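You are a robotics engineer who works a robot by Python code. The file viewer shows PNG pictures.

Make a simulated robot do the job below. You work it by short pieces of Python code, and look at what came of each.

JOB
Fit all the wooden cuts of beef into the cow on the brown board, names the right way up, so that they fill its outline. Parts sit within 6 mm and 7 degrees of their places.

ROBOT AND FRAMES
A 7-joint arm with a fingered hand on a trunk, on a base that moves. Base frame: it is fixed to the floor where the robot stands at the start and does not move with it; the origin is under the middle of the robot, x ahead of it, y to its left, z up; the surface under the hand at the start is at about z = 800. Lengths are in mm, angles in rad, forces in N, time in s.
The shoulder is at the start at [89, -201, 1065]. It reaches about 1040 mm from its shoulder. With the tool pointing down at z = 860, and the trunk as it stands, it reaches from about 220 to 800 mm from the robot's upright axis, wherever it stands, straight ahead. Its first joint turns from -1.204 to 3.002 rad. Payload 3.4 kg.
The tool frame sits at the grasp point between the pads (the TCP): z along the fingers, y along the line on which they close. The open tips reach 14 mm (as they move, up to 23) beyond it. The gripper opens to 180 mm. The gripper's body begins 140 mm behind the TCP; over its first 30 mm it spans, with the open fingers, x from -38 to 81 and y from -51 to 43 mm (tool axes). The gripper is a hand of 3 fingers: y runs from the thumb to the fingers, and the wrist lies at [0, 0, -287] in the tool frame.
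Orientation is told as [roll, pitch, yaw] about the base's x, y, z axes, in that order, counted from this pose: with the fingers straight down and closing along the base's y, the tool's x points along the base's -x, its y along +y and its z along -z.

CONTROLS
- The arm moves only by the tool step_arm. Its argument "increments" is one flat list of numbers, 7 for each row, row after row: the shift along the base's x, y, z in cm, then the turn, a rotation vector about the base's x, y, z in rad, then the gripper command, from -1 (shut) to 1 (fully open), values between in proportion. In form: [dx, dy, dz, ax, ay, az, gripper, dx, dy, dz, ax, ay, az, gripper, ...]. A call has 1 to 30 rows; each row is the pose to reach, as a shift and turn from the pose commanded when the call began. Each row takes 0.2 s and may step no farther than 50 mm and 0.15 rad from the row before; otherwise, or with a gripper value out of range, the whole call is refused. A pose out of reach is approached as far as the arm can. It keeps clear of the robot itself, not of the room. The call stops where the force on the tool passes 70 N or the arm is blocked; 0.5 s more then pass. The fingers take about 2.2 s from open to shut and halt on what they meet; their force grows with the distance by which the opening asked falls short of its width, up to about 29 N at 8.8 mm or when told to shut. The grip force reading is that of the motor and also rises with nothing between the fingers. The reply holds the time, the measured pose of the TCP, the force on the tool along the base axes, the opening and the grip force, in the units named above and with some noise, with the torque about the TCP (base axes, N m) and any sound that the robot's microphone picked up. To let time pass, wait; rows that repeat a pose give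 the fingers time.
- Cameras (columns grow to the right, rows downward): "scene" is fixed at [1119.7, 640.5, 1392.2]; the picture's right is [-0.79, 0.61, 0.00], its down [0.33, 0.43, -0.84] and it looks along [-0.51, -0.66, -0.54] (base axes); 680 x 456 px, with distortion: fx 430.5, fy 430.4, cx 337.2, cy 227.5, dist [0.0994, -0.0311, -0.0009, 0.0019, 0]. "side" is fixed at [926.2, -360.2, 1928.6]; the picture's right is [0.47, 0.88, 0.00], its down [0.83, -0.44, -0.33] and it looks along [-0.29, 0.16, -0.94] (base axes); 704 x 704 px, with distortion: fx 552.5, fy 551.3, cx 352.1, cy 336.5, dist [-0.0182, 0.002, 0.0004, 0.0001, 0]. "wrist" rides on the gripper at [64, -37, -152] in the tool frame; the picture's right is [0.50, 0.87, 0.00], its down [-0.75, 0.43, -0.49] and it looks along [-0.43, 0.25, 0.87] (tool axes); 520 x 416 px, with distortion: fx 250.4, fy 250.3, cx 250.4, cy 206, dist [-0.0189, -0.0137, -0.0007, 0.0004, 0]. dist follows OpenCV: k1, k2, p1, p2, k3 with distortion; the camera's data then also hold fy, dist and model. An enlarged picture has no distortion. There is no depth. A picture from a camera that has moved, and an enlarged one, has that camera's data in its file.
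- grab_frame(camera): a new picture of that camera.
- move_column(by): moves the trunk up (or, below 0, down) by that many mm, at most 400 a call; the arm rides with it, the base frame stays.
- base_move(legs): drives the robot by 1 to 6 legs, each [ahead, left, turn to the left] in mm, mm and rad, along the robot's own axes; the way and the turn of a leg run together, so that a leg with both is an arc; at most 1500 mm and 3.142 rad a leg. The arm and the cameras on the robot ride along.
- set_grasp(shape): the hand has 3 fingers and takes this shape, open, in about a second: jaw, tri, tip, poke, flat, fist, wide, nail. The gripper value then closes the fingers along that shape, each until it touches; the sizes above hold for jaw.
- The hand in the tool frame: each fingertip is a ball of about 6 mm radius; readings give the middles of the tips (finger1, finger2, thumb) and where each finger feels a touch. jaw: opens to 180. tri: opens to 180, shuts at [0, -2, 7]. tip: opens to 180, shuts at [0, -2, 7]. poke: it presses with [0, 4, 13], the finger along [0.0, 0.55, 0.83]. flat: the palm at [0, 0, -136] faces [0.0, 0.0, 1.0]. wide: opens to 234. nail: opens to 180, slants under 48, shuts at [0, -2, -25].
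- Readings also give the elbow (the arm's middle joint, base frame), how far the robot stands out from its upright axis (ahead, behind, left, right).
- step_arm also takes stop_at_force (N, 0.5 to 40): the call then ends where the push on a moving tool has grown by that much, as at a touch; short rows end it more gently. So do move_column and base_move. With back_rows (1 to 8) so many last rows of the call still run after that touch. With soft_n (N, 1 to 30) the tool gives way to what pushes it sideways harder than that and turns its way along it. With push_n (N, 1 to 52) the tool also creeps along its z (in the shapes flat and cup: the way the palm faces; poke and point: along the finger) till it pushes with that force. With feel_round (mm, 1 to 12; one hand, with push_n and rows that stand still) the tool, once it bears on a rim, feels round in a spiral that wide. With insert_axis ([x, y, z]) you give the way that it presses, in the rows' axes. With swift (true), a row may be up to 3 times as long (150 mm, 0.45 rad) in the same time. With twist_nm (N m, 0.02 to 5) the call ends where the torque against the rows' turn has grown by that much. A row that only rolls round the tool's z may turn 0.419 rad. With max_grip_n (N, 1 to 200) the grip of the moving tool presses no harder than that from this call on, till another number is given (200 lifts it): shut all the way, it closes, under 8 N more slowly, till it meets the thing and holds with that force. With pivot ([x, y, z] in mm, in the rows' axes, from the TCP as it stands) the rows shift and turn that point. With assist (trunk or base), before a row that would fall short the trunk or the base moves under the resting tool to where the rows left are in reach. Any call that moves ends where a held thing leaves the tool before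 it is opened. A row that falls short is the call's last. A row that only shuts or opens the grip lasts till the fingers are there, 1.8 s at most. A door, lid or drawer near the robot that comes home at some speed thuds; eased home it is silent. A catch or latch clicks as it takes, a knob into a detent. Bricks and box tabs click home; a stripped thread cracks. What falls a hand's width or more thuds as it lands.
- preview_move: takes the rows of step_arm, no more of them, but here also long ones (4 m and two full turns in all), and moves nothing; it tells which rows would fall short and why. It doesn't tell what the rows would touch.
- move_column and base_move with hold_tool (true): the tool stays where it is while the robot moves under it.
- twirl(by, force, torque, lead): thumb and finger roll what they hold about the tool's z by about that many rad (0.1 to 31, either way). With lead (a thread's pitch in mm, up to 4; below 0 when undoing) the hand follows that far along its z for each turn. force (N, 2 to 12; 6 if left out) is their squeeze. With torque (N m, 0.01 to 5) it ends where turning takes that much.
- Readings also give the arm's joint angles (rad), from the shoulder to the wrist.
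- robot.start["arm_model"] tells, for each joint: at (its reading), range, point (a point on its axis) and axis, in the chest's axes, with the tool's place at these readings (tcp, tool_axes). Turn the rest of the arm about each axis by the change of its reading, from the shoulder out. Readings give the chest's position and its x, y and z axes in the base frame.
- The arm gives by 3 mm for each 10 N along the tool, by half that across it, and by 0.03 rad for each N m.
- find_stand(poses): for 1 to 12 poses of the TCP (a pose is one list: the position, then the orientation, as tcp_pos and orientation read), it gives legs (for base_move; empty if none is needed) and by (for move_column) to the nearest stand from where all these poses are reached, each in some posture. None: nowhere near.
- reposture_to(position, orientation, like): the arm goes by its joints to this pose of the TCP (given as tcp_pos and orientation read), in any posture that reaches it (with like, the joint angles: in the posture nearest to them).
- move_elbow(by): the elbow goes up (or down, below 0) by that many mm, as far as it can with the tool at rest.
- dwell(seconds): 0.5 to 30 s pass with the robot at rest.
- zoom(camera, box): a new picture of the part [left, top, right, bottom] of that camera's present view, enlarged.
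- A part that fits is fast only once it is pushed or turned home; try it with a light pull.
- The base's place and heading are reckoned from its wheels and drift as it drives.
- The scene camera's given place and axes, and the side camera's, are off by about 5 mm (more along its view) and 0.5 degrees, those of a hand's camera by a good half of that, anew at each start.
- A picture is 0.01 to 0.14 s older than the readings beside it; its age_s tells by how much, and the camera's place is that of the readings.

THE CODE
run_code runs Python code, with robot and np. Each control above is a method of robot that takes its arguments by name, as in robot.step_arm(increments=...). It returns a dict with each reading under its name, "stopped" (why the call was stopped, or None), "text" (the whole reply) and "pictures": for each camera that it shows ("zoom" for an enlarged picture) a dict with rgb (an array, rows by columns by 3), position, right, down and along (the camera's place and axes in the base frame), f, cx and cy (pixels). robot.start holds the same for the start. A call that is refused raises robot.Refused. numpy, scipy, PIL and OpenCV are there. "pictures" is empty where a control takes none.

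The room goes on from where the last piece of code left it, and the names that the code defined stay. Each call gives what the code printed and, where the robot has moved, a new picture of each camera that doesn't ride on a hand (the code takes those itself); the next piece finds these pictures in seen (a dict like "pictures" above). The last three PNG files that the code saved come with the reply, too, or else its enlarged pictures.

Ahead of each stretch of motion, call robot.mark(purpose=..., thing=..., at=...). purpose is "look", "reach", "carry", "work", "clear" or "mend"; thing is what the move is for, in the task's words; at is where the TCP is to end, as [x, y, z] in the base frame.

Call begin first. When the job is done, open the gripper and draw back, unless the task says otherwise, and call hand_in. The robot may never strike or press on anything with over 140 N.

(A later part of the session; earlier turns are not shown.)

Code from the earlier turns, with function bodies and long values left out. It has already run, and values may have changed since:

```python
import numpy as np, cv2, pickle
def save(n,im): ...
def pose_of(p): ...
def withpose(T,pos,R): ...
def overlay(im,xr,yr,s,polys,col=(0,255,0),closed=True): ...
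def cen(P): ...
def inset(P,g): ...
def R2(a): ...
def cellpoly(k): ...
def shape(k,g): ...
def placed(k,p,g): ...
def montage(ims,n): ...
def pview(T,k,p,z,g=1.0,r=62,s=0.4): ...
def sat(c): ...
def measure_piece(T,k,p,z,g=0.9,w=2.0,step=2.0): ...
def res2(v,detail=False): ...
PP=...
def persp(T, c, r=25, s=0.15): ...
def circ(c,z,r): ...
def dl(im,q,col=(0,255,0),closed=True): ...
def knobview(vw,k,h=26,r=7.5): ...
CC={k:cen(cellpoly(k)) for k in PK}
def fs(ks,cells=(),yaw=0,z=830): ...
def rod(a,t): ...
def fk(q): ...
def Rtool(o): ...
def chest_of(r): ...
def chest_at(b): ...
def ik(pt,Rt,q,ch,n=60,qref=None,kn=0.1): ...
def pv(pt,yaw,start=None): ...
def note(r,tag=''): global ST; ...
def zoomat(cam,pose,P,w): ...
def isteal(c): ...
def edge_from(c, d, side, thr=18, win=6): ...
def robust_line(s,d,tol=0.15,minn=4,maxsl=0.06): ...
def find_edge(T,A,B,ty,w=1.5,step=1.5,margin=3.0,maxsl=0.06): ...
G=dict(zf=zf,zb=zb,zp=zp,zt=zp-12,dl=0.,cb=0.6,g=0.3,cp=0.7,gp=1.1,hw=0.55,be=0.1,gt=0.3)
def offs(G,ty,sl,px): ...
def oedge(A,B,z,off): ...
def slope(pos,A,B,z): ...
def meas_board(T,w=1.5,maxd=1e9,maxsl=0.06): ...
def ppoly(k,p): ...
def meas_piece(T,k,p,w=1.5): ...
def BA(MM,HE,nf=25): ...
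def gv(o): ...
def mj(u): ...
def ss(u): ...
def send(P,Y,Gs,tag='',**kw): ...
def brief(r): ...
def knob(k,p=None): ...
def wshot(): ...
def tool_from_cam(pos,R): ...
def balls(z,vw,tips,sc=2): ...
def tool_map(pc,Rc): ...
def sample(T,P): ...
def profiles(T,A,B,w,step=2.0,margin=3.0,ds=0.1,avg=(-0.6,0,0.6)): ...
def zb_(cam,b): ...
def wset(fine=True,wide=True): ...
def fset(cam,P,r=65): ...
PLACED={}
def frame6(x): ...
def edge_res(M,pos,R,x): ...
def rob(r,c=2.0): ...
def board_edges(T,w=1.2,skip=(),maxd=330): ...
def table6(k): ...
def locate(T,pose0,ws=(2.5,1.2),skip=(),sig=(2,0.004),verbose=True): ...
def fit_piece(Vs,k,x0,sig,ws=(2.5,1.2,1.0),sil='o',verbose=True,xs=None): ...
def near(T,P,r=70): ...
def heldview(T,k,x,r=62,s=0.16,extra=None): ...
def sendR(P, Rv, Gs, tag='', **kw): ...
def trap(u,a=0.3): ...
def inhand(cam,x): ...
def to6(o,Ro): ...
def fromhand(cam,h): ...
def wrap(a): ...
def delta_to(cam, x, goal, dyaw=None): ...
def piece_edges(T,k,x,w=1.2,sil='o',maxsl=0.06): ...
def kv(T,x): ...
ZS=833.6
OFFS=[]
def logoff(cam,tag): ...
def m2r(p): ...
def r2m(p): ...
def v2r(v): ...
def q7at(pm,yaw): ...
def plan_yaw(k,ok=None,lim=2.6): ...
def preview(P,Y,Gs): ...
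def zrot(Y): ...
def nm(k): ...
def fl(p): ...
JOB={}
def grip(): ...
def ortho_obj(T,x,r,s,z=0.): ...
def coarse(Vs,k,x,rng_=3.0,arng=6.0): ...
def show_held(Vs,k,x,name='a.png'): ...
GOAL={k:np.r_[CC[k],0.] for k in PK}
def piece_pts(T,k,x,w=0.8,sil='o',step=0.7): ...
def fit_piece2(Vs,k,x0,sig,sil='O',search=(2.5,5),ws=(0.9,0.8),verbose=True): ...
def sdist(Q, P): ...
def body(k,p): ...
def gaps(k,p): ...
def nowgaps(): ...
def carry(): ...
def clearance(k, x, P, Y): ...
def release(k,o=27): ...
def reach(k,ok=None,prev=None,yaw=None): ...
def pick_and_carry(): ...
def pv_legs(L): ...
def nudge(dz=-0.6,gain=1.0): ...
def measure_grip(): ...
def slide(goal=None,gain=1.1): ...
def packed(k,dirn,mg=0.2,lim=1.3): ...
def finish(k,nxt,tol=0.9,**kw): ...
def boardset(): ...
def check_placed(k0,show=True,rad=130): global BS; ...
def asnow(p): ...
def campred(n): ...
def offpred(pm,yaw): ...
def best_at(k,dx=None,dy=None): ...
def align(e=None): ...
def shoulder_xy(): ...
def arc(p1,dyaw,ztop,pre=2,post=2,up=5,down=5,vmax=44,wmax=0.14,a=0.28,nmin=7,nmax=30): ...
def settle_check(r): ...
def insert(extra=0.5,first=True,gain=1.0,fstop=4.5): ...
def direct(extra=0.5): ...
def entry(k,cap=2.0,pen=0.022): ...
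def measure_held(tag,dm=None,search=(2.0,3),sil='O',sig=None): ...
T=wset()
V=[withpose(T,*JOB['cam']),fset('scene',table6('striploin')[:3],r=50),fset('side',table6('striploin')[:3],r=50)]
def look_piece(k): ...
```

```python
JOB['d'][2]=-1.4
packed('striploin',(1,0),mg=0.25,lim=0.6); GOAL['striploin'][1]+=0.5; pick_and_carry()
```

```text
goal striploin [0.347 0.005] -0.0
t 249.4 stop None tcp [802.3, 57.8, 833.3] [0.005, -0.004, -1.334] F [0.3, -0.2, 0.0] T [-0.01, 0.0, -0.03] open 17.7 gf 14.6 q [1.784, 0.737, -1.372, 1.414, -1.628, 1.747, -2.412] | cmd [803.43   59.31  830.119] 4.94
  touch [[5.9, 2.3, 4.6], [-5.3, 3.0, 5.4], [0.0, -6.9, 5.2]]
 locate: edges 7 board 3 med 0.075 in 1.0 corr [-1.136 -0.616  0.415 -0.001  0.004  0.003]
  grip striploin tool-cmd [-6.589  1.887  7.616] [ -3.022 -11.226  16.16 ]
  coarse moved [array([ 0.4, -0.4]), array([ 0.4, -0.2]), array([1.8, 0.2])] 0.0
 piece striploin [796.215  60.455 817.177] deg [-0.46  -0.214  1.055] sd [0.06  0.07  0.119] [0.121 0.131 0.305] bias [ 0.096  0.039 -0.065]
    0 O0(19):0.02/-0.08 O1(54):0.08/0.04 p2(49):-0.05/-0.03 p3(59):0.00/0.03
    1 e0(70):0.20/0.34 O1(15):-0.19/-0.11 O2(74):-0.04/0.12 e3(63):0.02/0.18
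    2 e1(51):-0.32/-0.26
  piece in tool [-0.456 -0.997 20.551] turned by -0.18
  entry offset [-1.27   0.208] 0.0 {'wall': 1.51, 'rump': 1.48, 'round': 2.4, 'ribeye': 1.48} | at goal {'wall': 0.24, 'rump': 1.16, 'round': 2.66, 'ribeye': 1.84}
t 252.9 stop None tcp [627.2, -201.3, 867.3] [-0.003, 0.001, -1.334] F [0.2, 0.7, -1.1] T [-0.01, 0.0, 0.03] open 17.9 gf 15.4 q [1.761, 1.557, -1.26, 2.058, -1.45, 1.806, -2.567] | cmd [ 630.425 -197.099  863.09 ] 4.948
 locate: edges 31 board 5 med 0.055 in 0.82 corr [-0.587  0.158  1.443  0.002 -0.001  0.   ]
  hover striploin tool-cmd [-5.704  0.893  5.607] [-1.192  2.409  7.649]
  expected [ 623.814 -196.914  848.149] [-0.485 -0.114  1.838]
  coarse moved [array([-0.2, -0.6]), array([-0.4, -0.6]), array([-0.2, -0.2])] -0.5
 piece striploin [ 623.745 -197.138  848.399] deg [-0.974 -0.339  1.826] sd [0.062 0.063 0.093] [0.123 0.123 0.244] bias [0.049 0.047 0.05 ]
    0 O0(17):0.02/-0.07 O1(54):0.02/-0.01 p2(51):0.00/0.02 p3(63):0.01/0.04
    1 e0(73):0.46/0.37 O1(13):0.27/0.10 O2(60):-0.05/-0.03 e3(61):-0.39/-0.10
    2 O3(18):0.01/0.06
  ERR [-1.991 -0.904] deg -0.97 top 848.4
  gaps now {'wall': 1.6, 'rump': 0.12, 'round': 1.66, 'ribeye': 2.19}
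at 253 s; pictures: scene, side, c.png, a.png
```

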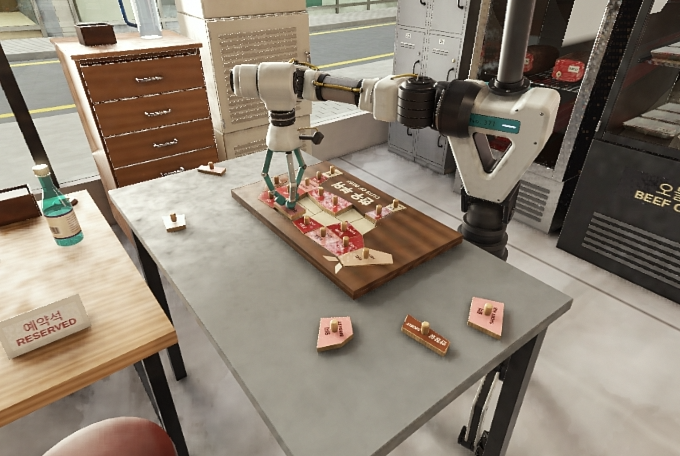

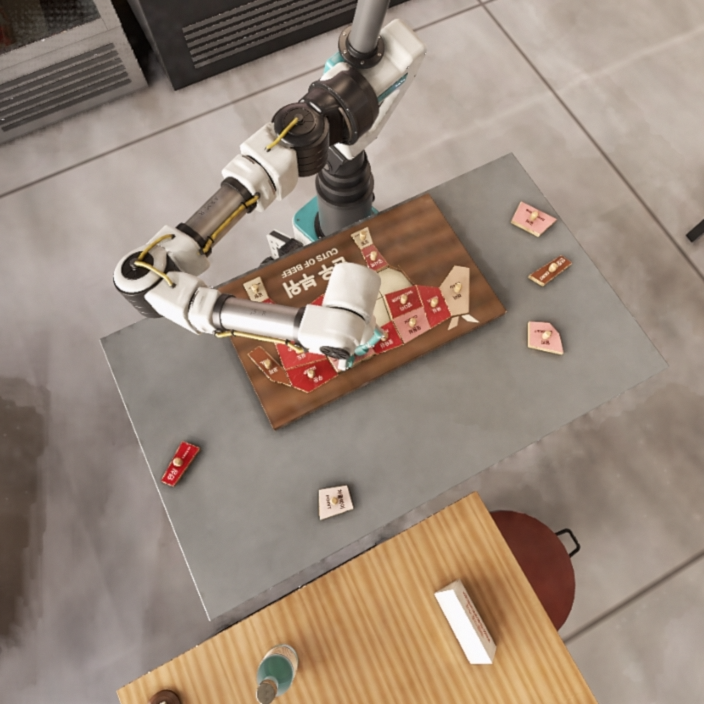

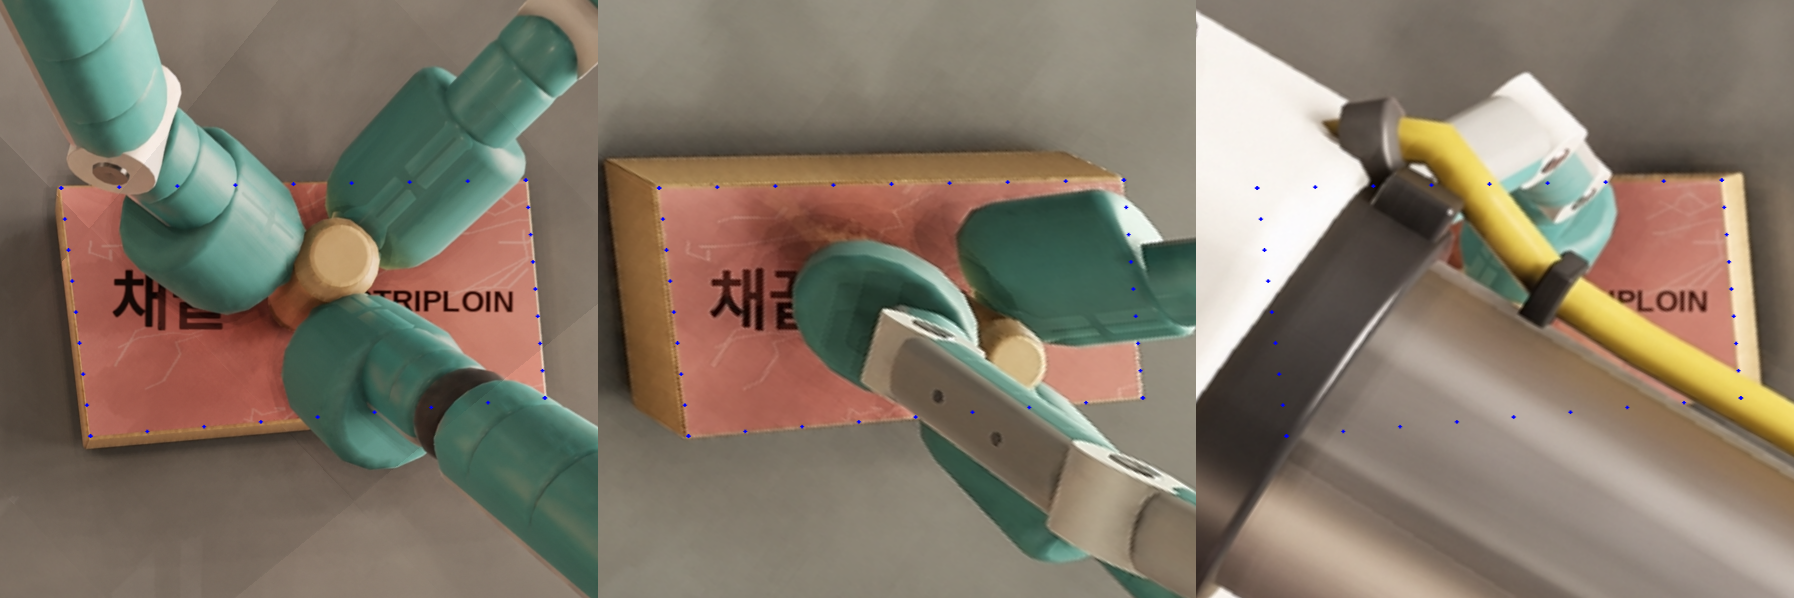

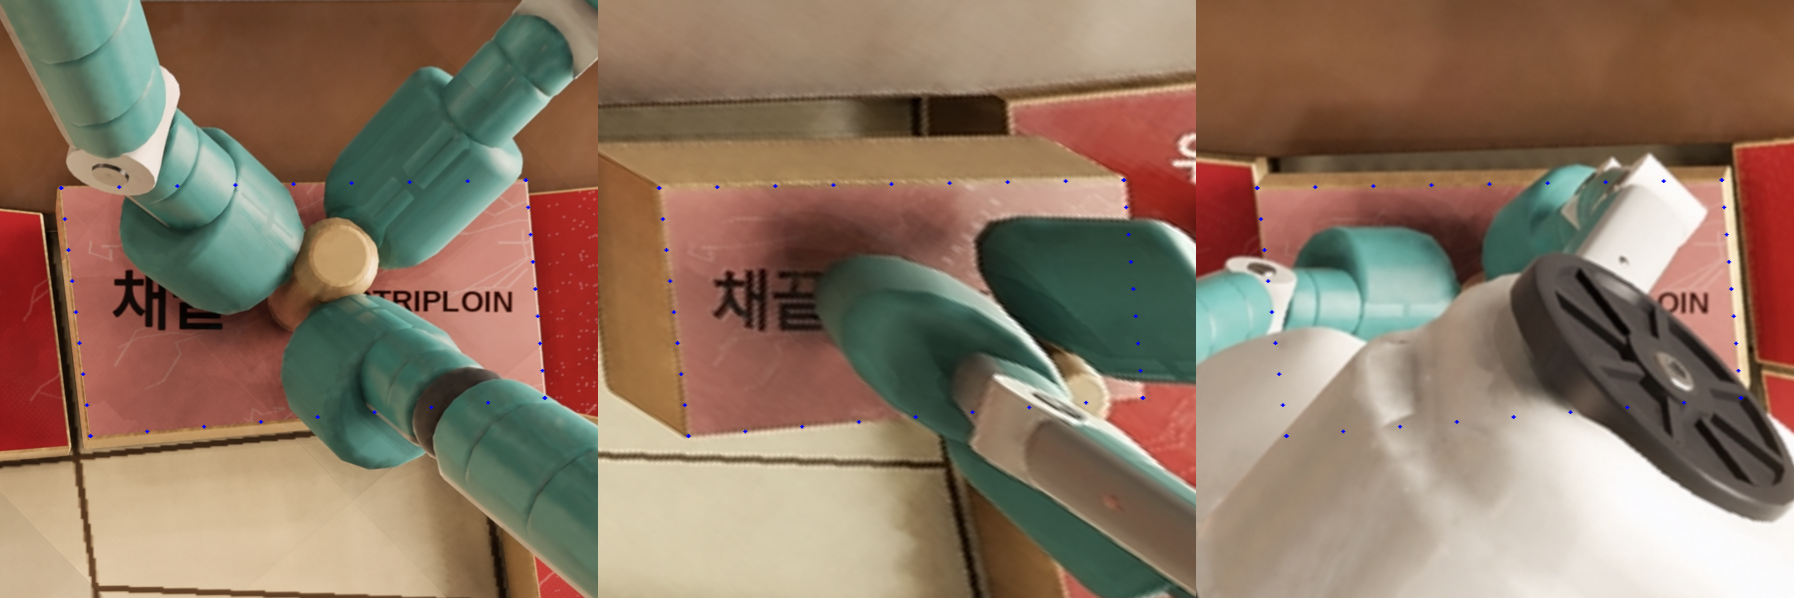

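```python
JOB['e']=JOB['e']+[-0.3,0.3,0]
direct()
okT=lambda y: abs(wrap(3*(y-2.83)))/3<0.25
finish('striploin','tenderloin',tol=1.2,ok=okT)
```

```text
gaps now {'wall': 1.6, 'rump': 0.12, 'round': 1.66, 'ribeye': 2.19}
t 254.9 stop None tcp [630.7, -197.5, 850.0] [-0.005, 0.001, -1.316] F [-1.0, 0.1, 0.8] T [-0.03, -0.01, 0.0] open 17.7 gf 15.1 q [1.735, 1.557, -1.274, 2.059, -1.47, 1.772, -2.587] | cmd [ 632.405 -196.186  847.787] 4.965
  asked [  1.974   0.925 -15.303] 0.97
 locate: edges 36 board 5 med 0.111 in 0.75 corr [ 0.613  0.75  -0.127  0.005 -0.001  0.001]
 locate: edges 34 board 5 med 0.085 in 0.79 corr [ 1.112  0.859 -1.013  0.004 -0.    -0.   ]
  seated striploin tool-cmd [-5.26   1.966  6.646] [0.767 5.743 7.748]
  expected [ 626.116 -195.128  834.137] [ 0.006 -0.256  2.012]
  coarse moved [array([-0.4, -0. ]), array([-0.4, -0.4]), array([-0.2, -0.2])] 0.0
 piece striploin [ 625.744 -195.082  834.199] deg [0.02  0.021 0.938] sd [0.105 0.072 0.119] [0.199 0.191 0.339] bias [-0.002  0.004  0.182]
    0 p1(53):0.01/-0.12 p2(48):0.06/0.05 p3(62):0.01/-0.04
    1 e0(91):0.09/0.02 e1(9):0.46/0.41 e2(62):-0.14/-0.14 e3(62):-0.07/-0.22
    2 e0(57):0.22/0.26 e1(47):0.16/0.16 e3(18):0.86/0.91
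  ERR [0.132 1.203] deg 0.02 top 834.2
  gaps now {'wall': 0.13, 'rump': 2.36, 'round': 3.75, 'ribeye': 0.64}
  SEATED
OFF by more than tol
at 255 s; pictures: scene, side, a.png, c.png
```

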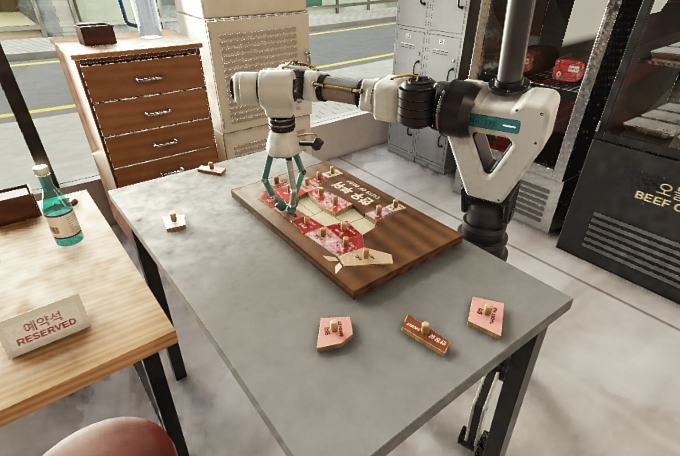

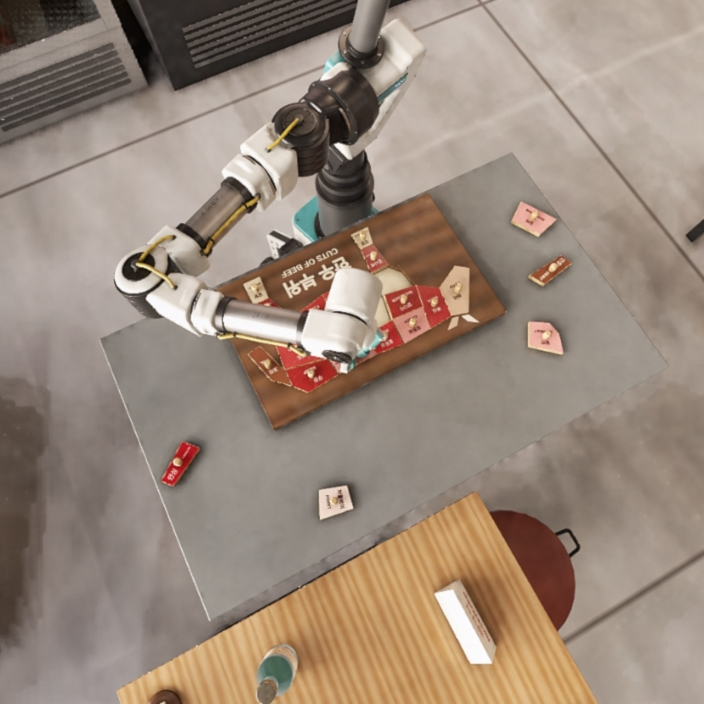

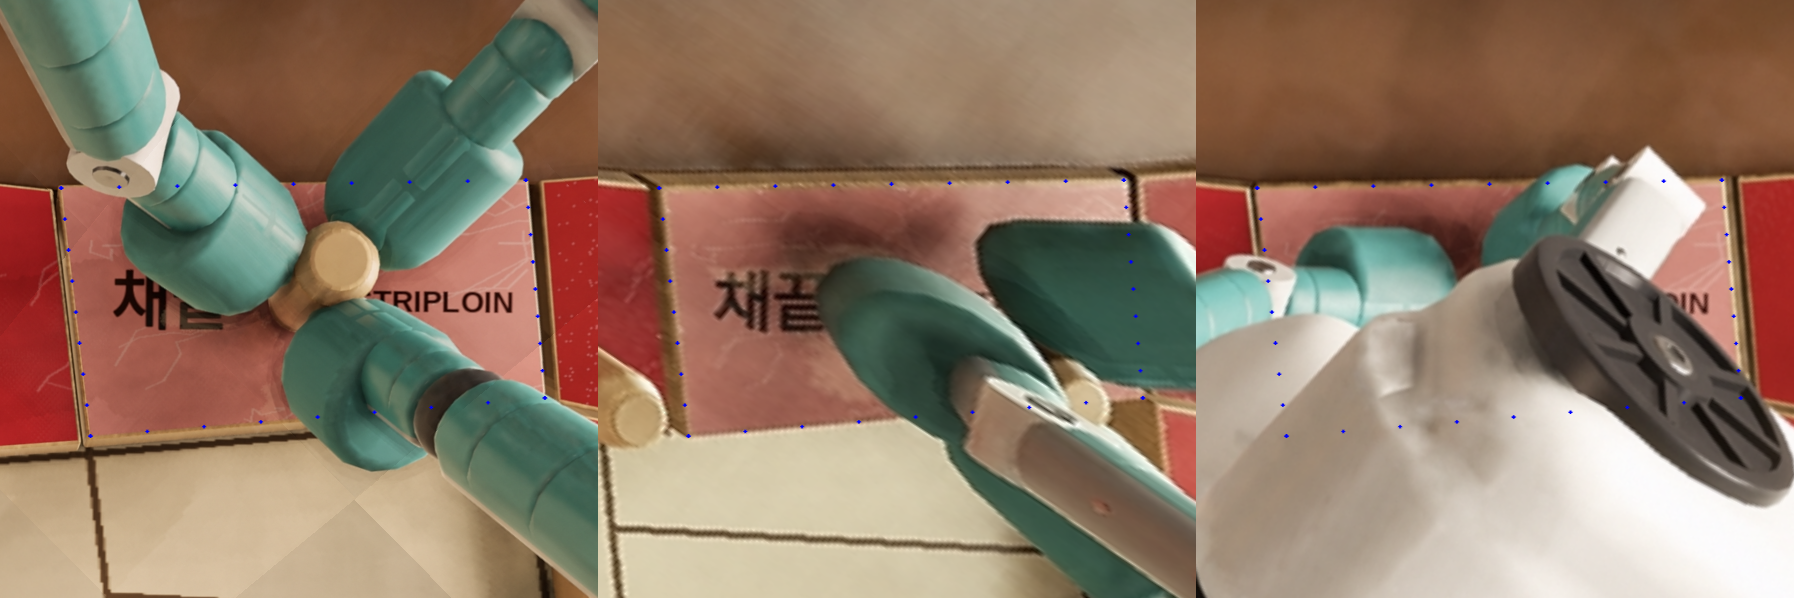

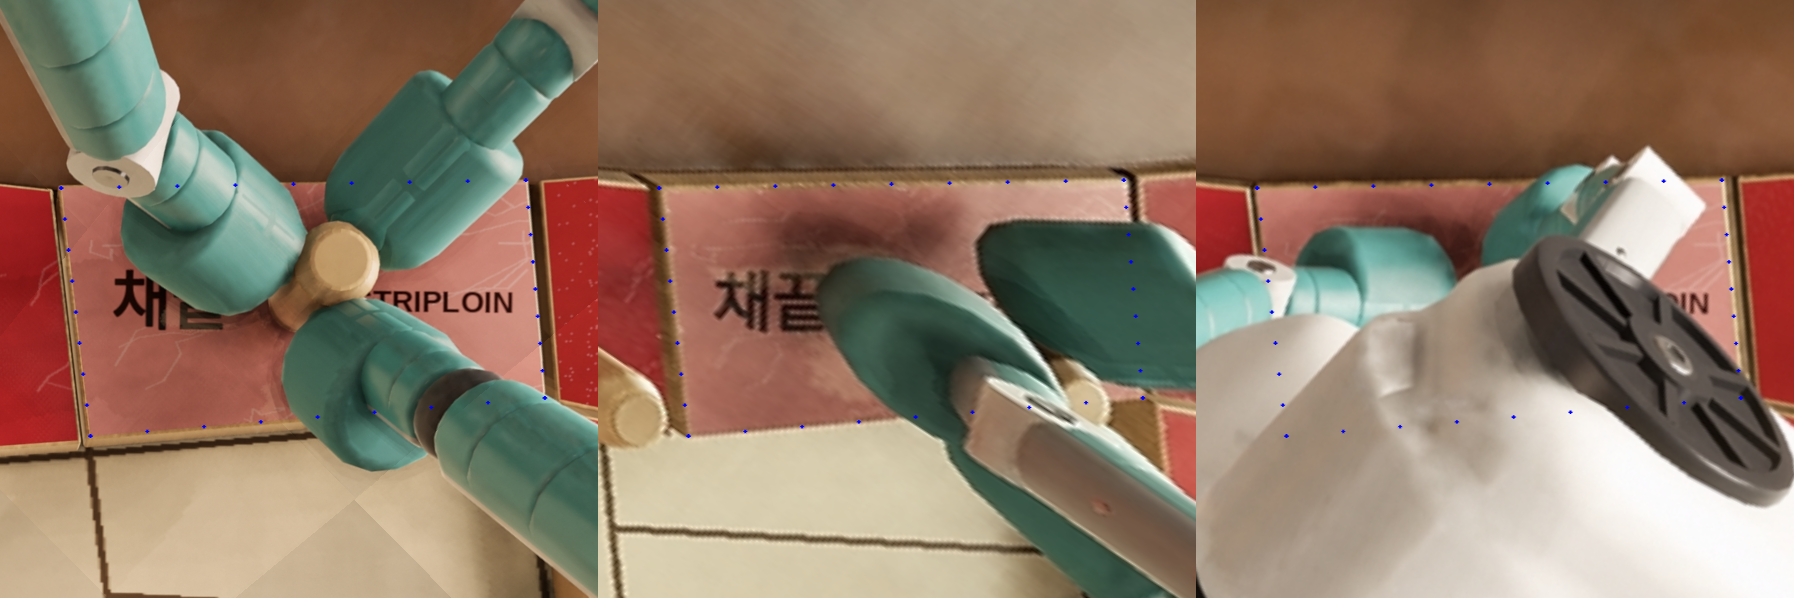

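```python
reach('tenderloin',prev='striploin',ok=okT)
```

```text
plan tenderloin yaw 2.42 rot 2.55 q7 -1.24 -2.59 q4 1.11 2.15 q2 1.81 1.65 err 0.0 0.0
released 27.2 [0.4, 0.0, -0.8]
t 262.9 stop None tcp [658.4, -602.6, 833.5] [0.005, -0.002, 2.426] F [0.4, -0.4, 0.2] T [0.0, -0.02, 0.01] open 31.5 gf 0.0 q [1.813, 1.808, -1.386, 1.129, -1.663, 1.742, -1.244] | cmd [ 660.424 -600.113  831.102] 2.42
  navel off [ 0.13 -0.38] 0.62 deg top 833.85 sd 0.08 moved [ 0.1 -0.1] 
  flank off [-0.38 -0.13] 0.06 deg top 833.59 sd 0.08 moved [-0.  0.] 
  rump off [0.51 0.46] 0.14 deg top 833.68 sd 0.07 moved [ 0.1 -0.1] 
  round off [ 0.11 -0.3 ] -0.01 deg top 833.46 sd 0.07 moved [ 0. -0.] 
  ribeye off [0.01 1.76] -0.06 deg top 833.36 sd 0.08 moved [-0.3  0.6] 
  striploin off [0.62 1.66] -0.03 deg top 833.49 sd 0.14 moved [ 0. -0.] 
 locate: edges 6 board 6 med 0.055 in 1.0 corr [-0.101 -1.492  0.118  0.    -0.001  0.002]
 locate: edges 6 board 6 med 0.055 in 1.0 corr [ 0.293  0.054  1.035 -0.    -0.     0.002]
  pre tenderloin tool-cmd [-1.987  3.29   5.944] [-0.754  7.504 11.443]
  piece seen off by [-0.277  0.056]
  centring shift [-1.551  0.109  0.866]
at 263 s; pictures: scene, side, b.png, a.png
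```

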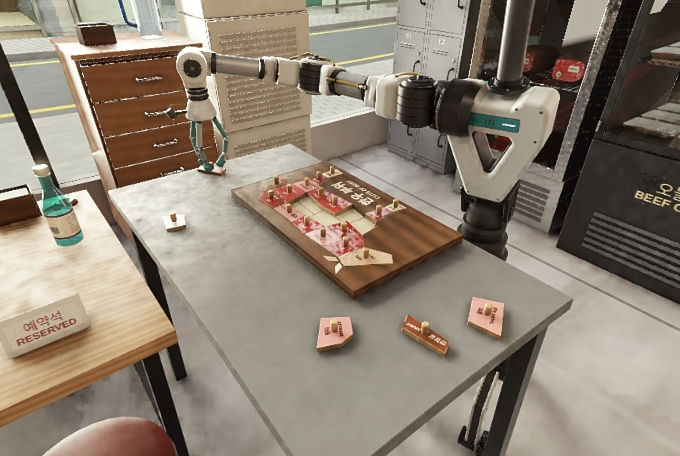

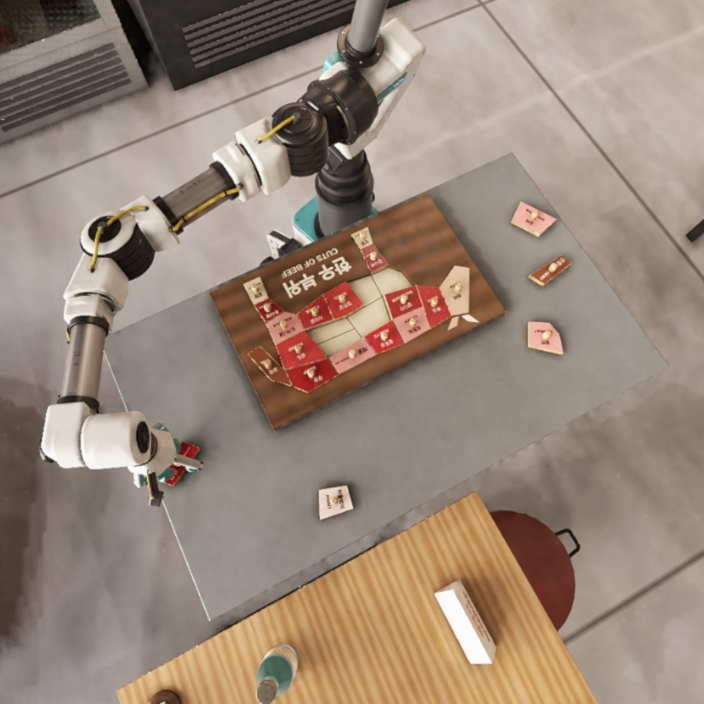

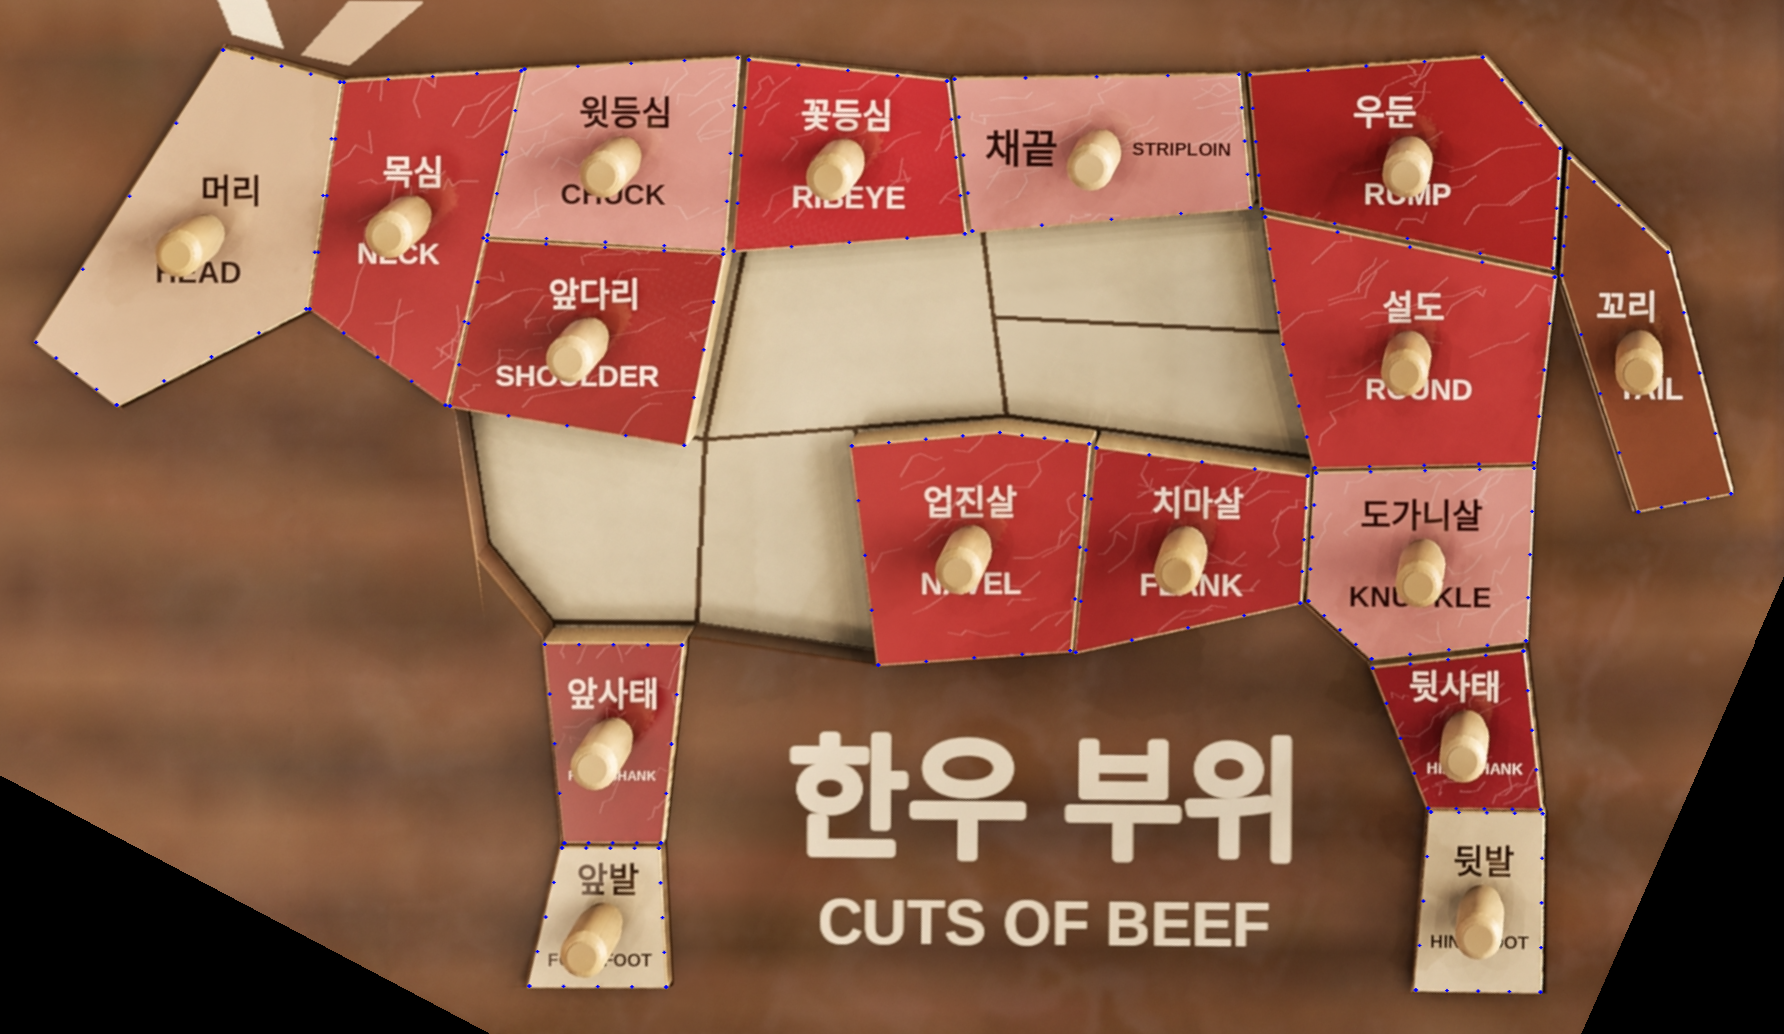

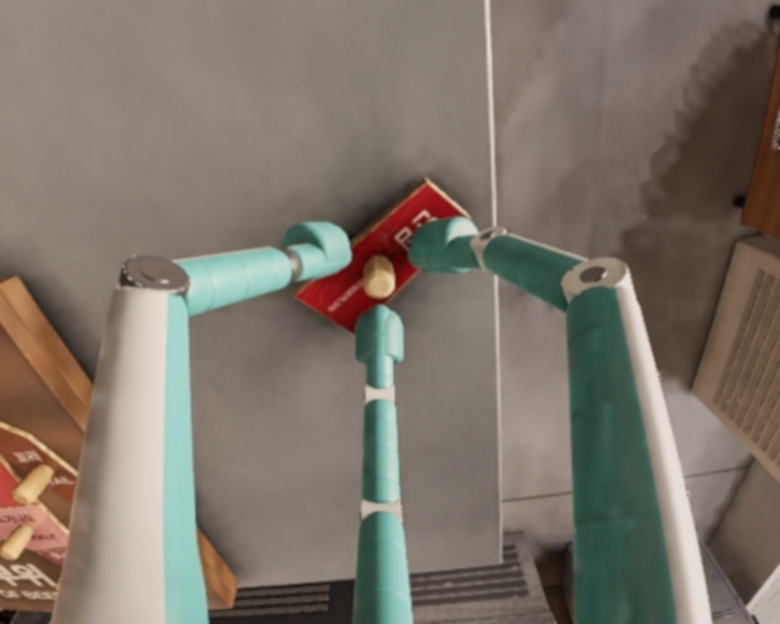

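```python
check_placed(None,show=False)
JOB['d']*=0.6
packed('tenderloin',(1,-0.8),mg=0.3,lim=1.4); pick_and_carry()
```

```text
head off [-0.02  0.59] 0.13 deg top 833.35 sd 0.13 moved [0. 0.] 
  forefoot off [-0.09  0.28] 0.15 deg top 833.57 sd 0.16 moved [-0. -0.] 
  neck off [0.49 1.59] -0.11 deg top 833.36 sd 0.10 moved [ 0.3 -0. ] 
  foreshank off [-0.56 -0.05] 0.33 deg top 833.64 sd 0.09 moved [0.1 0. ] 
  hindfoot off [0.64 0.23] -0.44 deg top 833.50 sd 0.19 moved [-0. -0.] 
  navel off [ 0.14 -0.38] 0.63 deg top 833.85 sd 0.08 moved [ 0. -0.] 
  chuck off [0.67 2.59] -0.02 deg top 833.65 sd 0.16 moved [ 0.1 -0.3] 
  shoulder off [1.05 2.3 ] 0.28 deg top 833.61 sd 0.08 moved [-0.1 -0.1] 
  hindshank off [-0.3   0.51] -0.14 deg top 833.41 sd 0.09 moved [-0.  0.] 
  knuckle off [ 0.64 -0.52] -0.04 deg top 833.47 sd 0.14 moved [-0. -0.] 
  flank off [-0.38 -0.13] 0.06 deg top 833.59 sd 0.09 moved [ 0. -0.] 
  tail off [-0.38 -0.26] -0.05 deg top 833.03 sd 0.08 moved [ 0. -0.] 
  rump off [0.51 0.46] 0.15 deg top 833.68 sd 0.07 moved [-0. -0.] 
  round off [ 0.11 -0.3 ] -0.01 deg top 833.46 sd 0.07 moved [-0. -0.] 
  ribeye off [0.01 1.76] -0.06 deg top 833.35 sd 0.08 moved [-0.  0.] 
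  striploin off [0.62 1.66] -0.02 deg top 833.49 sd 0.14 moved [-0. -0.] 
goal tenderloin [ 1.19  -1.034] -0.07
t 264.7 stop None tcp [657.5, -602.6, 835.1] [0.005, -0.002, 2.426] F [0.3, -0.1, -0.2] T [0.01, -0.04, -0.04] open 14.8 gf 15.6 q [1.812, 1.81, -1.382, 1.133, -1.663, 1.744, -1.244] | cmd [ 659.493 -600.042  831.102] 2.42
  touch [[5.8, 3.8, 5.7], [-6.1, 3.6, 6.0], [0.3, -7.6, 5.4]]
Traceback (most recent call last):
  File "code42", line 3, in pick_and_carry
    grip(); save('c.png',np.array(Image.open('a.png')))
    ~~~~^^
  File "code32", line 10, in grip
    measure_grip()
    ~~~~~~~~~~~~^^
  File "code52", line 4, in measure_grip
    cam,_=locate(T,(cam0[0]+JOB['dg'],cam0[1]),skip=[k],ws=(2.5,1.8,1.2),sig=(1.5,0.003)); logoff(cam,'grip '+k)
          ~~~~~~^^^^^^^^^^^^^^^^^^^^^^^^^^^^^^^^^^^^^^^^^^^^^^^^^^^^^^^^^^^^^^^^^^^^^^^^^
  File "code24", line 100, in locate
    r=np.concatenate([edge_res(M,*pose,x).ravel() for M,x in sets])
ValueError: need at least one array to concatenate
at 265 s; pictures: scene, side, 1905_zoom.png, 1906_zoom.png, 1907_zoom.png
```

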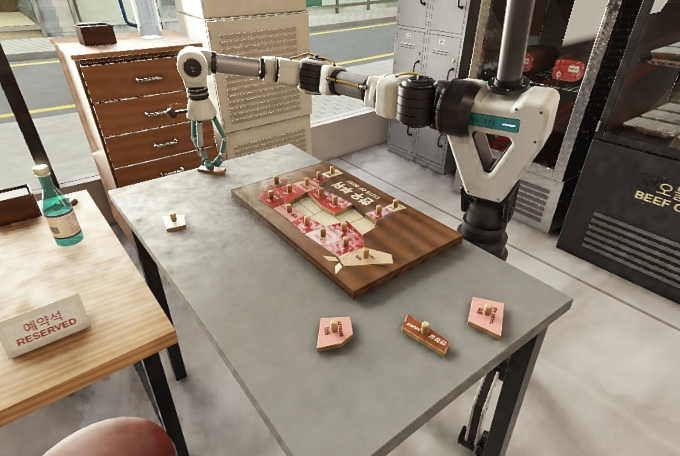

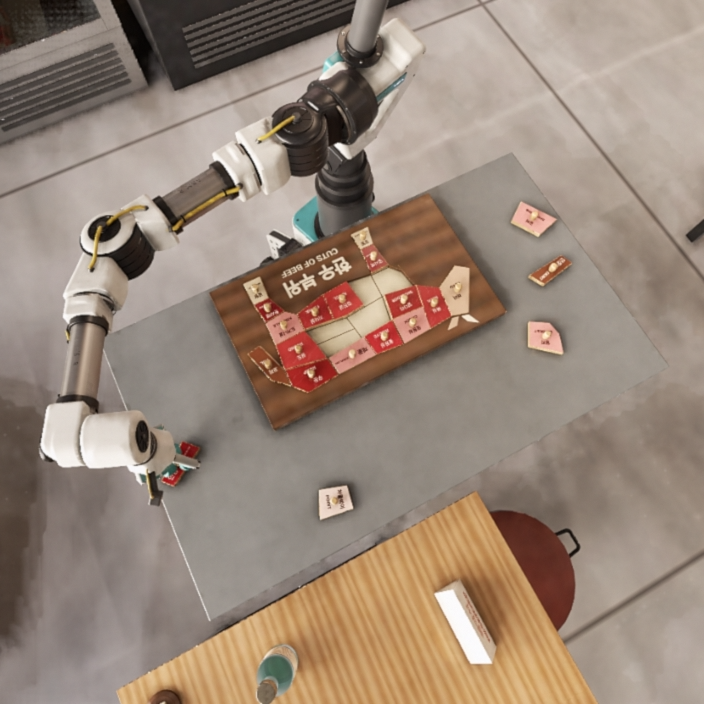

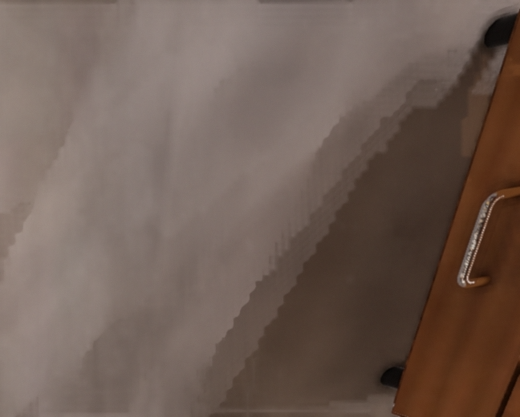

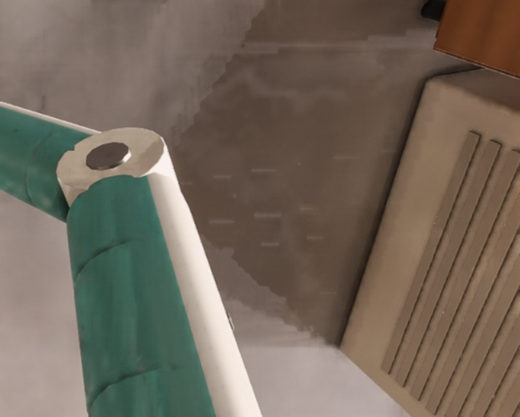

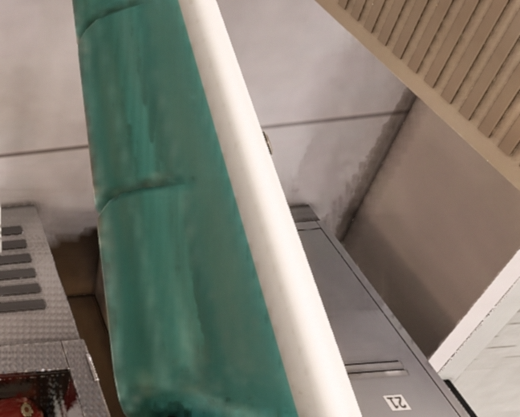

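```python
_locate=locate
def locate(T,pose0,**kw):
    try: return _locate(T,pose0,**kw)
    except ValueError:
        print(' locate: no landmarks, kept the guess'); return pose0,[]
measure_grip(); print(JOB['sdg'])
```

```text
 locate: no landmarks, kept the guess
  grip tenderloin tool-cmd [-1.987  3.284  5.944] [-0.754  7.504 11.443]
  coarse moved [array([-0.6, -0.9]), array([-1.2, -1.5]), array([-0.6, -0.6])] 1.5
 piece tenderloin [ 657.578 -595.755  817.235] deg [-145.361    0.736   -0.953] sd [0.05  0.043 0.104] [0.083 0.2   0.273] bias [-0.096 -0.06  -0.013]
    0 O0(24):0.01/0.01 p0(24):-0.07/-0.06 O1(49):-0.01/0.02 p1(47):-0.03/-0.09 p2(43):0.02/-0.03 p3(34):0.10/0.06
    1 e1(44):-0.41/-0.74 O3(27):0.24/0.05
    2 O0(25):0.20/0.11 p0(27):-0.09/-0.18 O1(51):0.37/0.30 p1(52):0.17/0.07 p2(66):-0.07/-0.17 O3(34):0.01/-0.03 p3(34):-0.22/-0.29
  piece in tool [-0.496 -0.916 19.809] turned by 1.0
[0.05  0.043 0.104 0.001 0.003 0.005]
at 265 s; pictures: a.png
```

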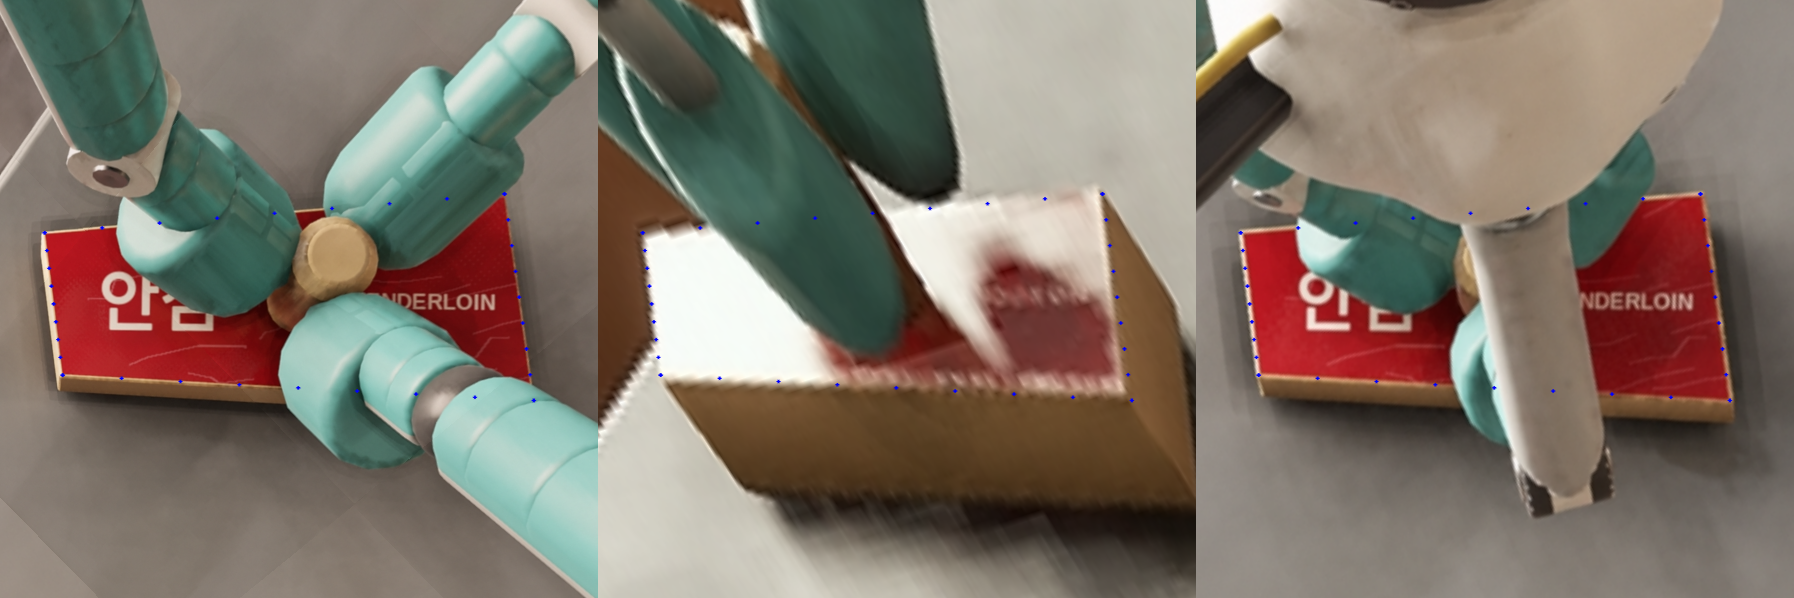

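```python
OFFS.pop()  # that camera pose was only a guess
carry()
```

```text
entry offset [-1.29  1.52] 0.05 {'wall': 42.88, 'rump': 2.0, 'round': 2.01, 'ribeye': 2.89, 'striploin': 2.01} | at goal {'wall': 41.73, 'rump': 0.3, 'round': 0.31, 'ribeye': 4.18, 'striploin': 0.81}
t 271.4 stop None tcp [588.7, -207.8, 866.9] [0.005, -0.001, -1.322] F [-0.6, 0.6, -0.8] T [-0.01, -0.01, 0.02] open 14.8 gf 15.1 q [1.52, 1.66, -1.026, 2.169, -1.412, 1.766, -2.562] | cmd [ 591.813 -204.93   862.787] 4.9568
 locate: edges 40 board 4 med 0.091 in 0.79 corr [ 1.223  0.388 -0.497  0.003 -0.001 -0.001]
  hover tenderloin tool-cmd [-4.827  2.217  6.963] [ 0.925 -5.411 10.91 ]
  expected [ 586.332 -203.406  849.937] [-0.042  0.198  1.272]
  coarse moved [array([-0.6, -0.4]), array([0.8, 1.2]), array([-0. , -0.2])] -1.0
 piece tenderloin [ 586.31  -203.528  849.256] deg [-0.654 -0.759  0.465] sd [0.051 0.039 0.068] [0.1   0.101 0.26 ] bias [-0.017 -0.089 -0.092]
    0 O0(25):-0.34/-0.07 p0(25):0.04/0.06 O1(48):0.11/0.04 p1(47):-0.08/-0.12 p2(48):0.02/0.01 p3(34):-0.01/0.03
    1 e0(97):0.09/-0.03 O1(6):0.11/0.43 O2(50):-0.22/-0.09 e3(34):-0.14/-0.16
    2 p0(44):-0.01/0.06 p1(39):-0.01/-0.07 O3(9):-0.09/-0.13 p3(9):-0.13/0.31
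  ERR [-0.736  2.296] deg -0.59 top 849.26
  gaps now {'wall': 42.74, 'rump': 2.26, 'round': 2.51, 'ribeye': 2.06, 'striploin': 0.91}
at 271 s; pictures: scene, side, a.png
```

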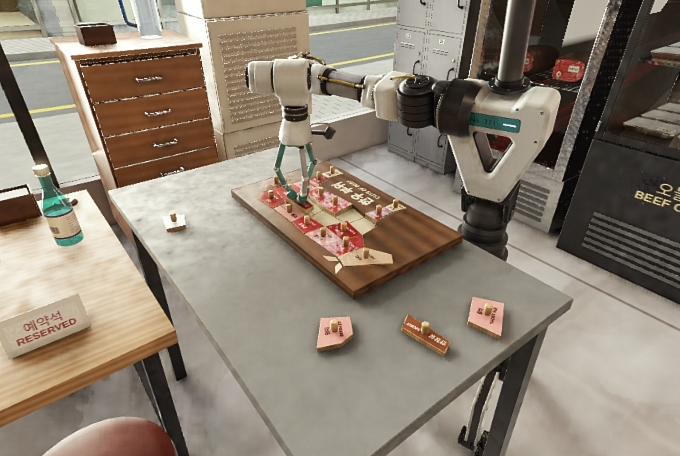

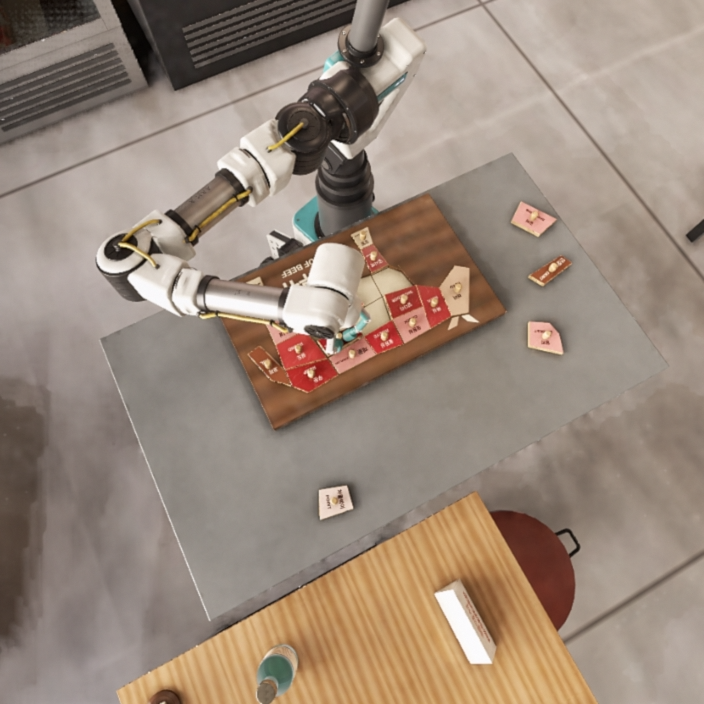

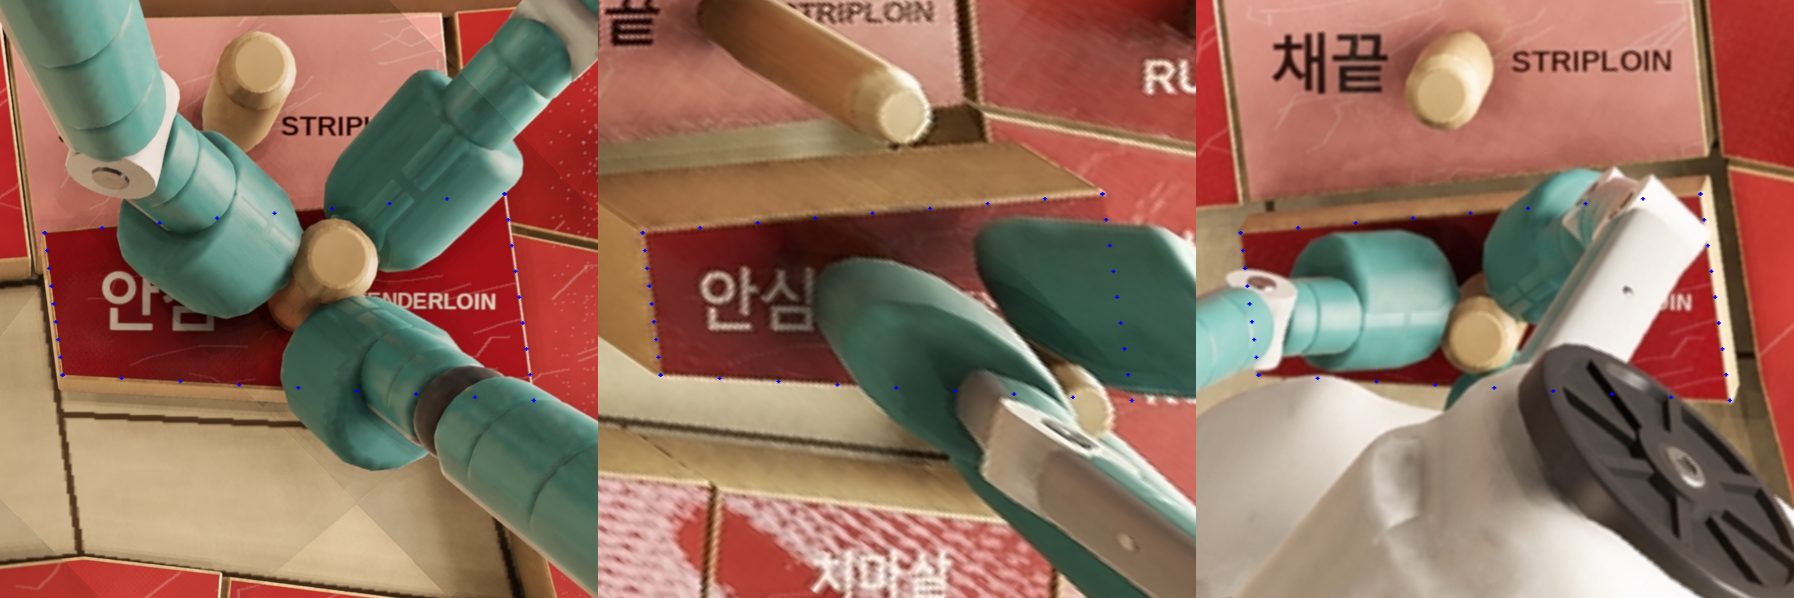

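```python
direct()
okS=lambda y: abs(wrap(3*(y-2.76)))/3<0.15
finish('tenderloin','skirt',tol=1.0,ok=okS)
```

```text
gaps now {'wall': 42.74, 'rump': 2.26, 'round': 2.51, 'ribeye': 2.06, 'striploin': 0.91}
t 273.4 stop None tcp [588.9, -209.7, 849.6] [0.006, 0.001, -1.313] F [-0.8, 0.1, 1.4] T [0.01, -0.01, 0.01] open 14.8 gf 14.9 q [1.492, 1.681, -1.054, 2.176, -1.431, 1.717, -2.588] | cmd [ 592.526 -207.224  846.631] 4.9671
  asked [  0.726  -2.289 -16.157] 0.59
 locate: edges 35 board 4 med 0.084 in 0.87 corr [-0.277  0.41  -0.827  0.003 -0.001 -0.001]
 locate: edges 34 board 4 med 0.078 in 0.88 corr [-1.157  0.167 -0.463  0.002 -0.001  0.001]
  seated tenderloin tool-cmd [-5.917  1.588  7.32 ] [ 2.091 -3.828  9.944]
  expected [ 585.908 -206.434  833.456] [-0.119 -0.7    0.548]
  coarse moved [array([ 0.2, -0.4]), array([ 0.4, -1.4]), array([-0.6,  0.4])] 0.5
 piece tenderloin [ 585.92  -206.211  833.918] deg [ 0.23  -0.234  0.229] sd [0.049 0.051 0.086] [0.095 0.148 0.333] bias [-0.002 -0.069 -0.054]
    0 p0(25):0.01/-0.03 p2(44):0.01/-0.02 p3(34):-0.01/0.04
    1 e0(64):0.03/0.16 e1(8):0.39/0.07 e2(51):-0.28/-0.14 e3(34):-0.17/-0.15
    2 p0(43):-0.06/-0.02 p1(39):-0.03/-0.03 p2(32):-0.03/0.16 p3(8):0.06/-0.07
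  ERR [-1.093 -0.313] deg 0.3 top 833.92
  gaps now {'wall': 42.66, 'rump': 1.15, 'round': 0.06, 'ribeye': 4.59, 'striploin': 1.82}
  SEATED
OFF by more than tol
at 273 s; pictures: scene, side, a.png, c.png
```

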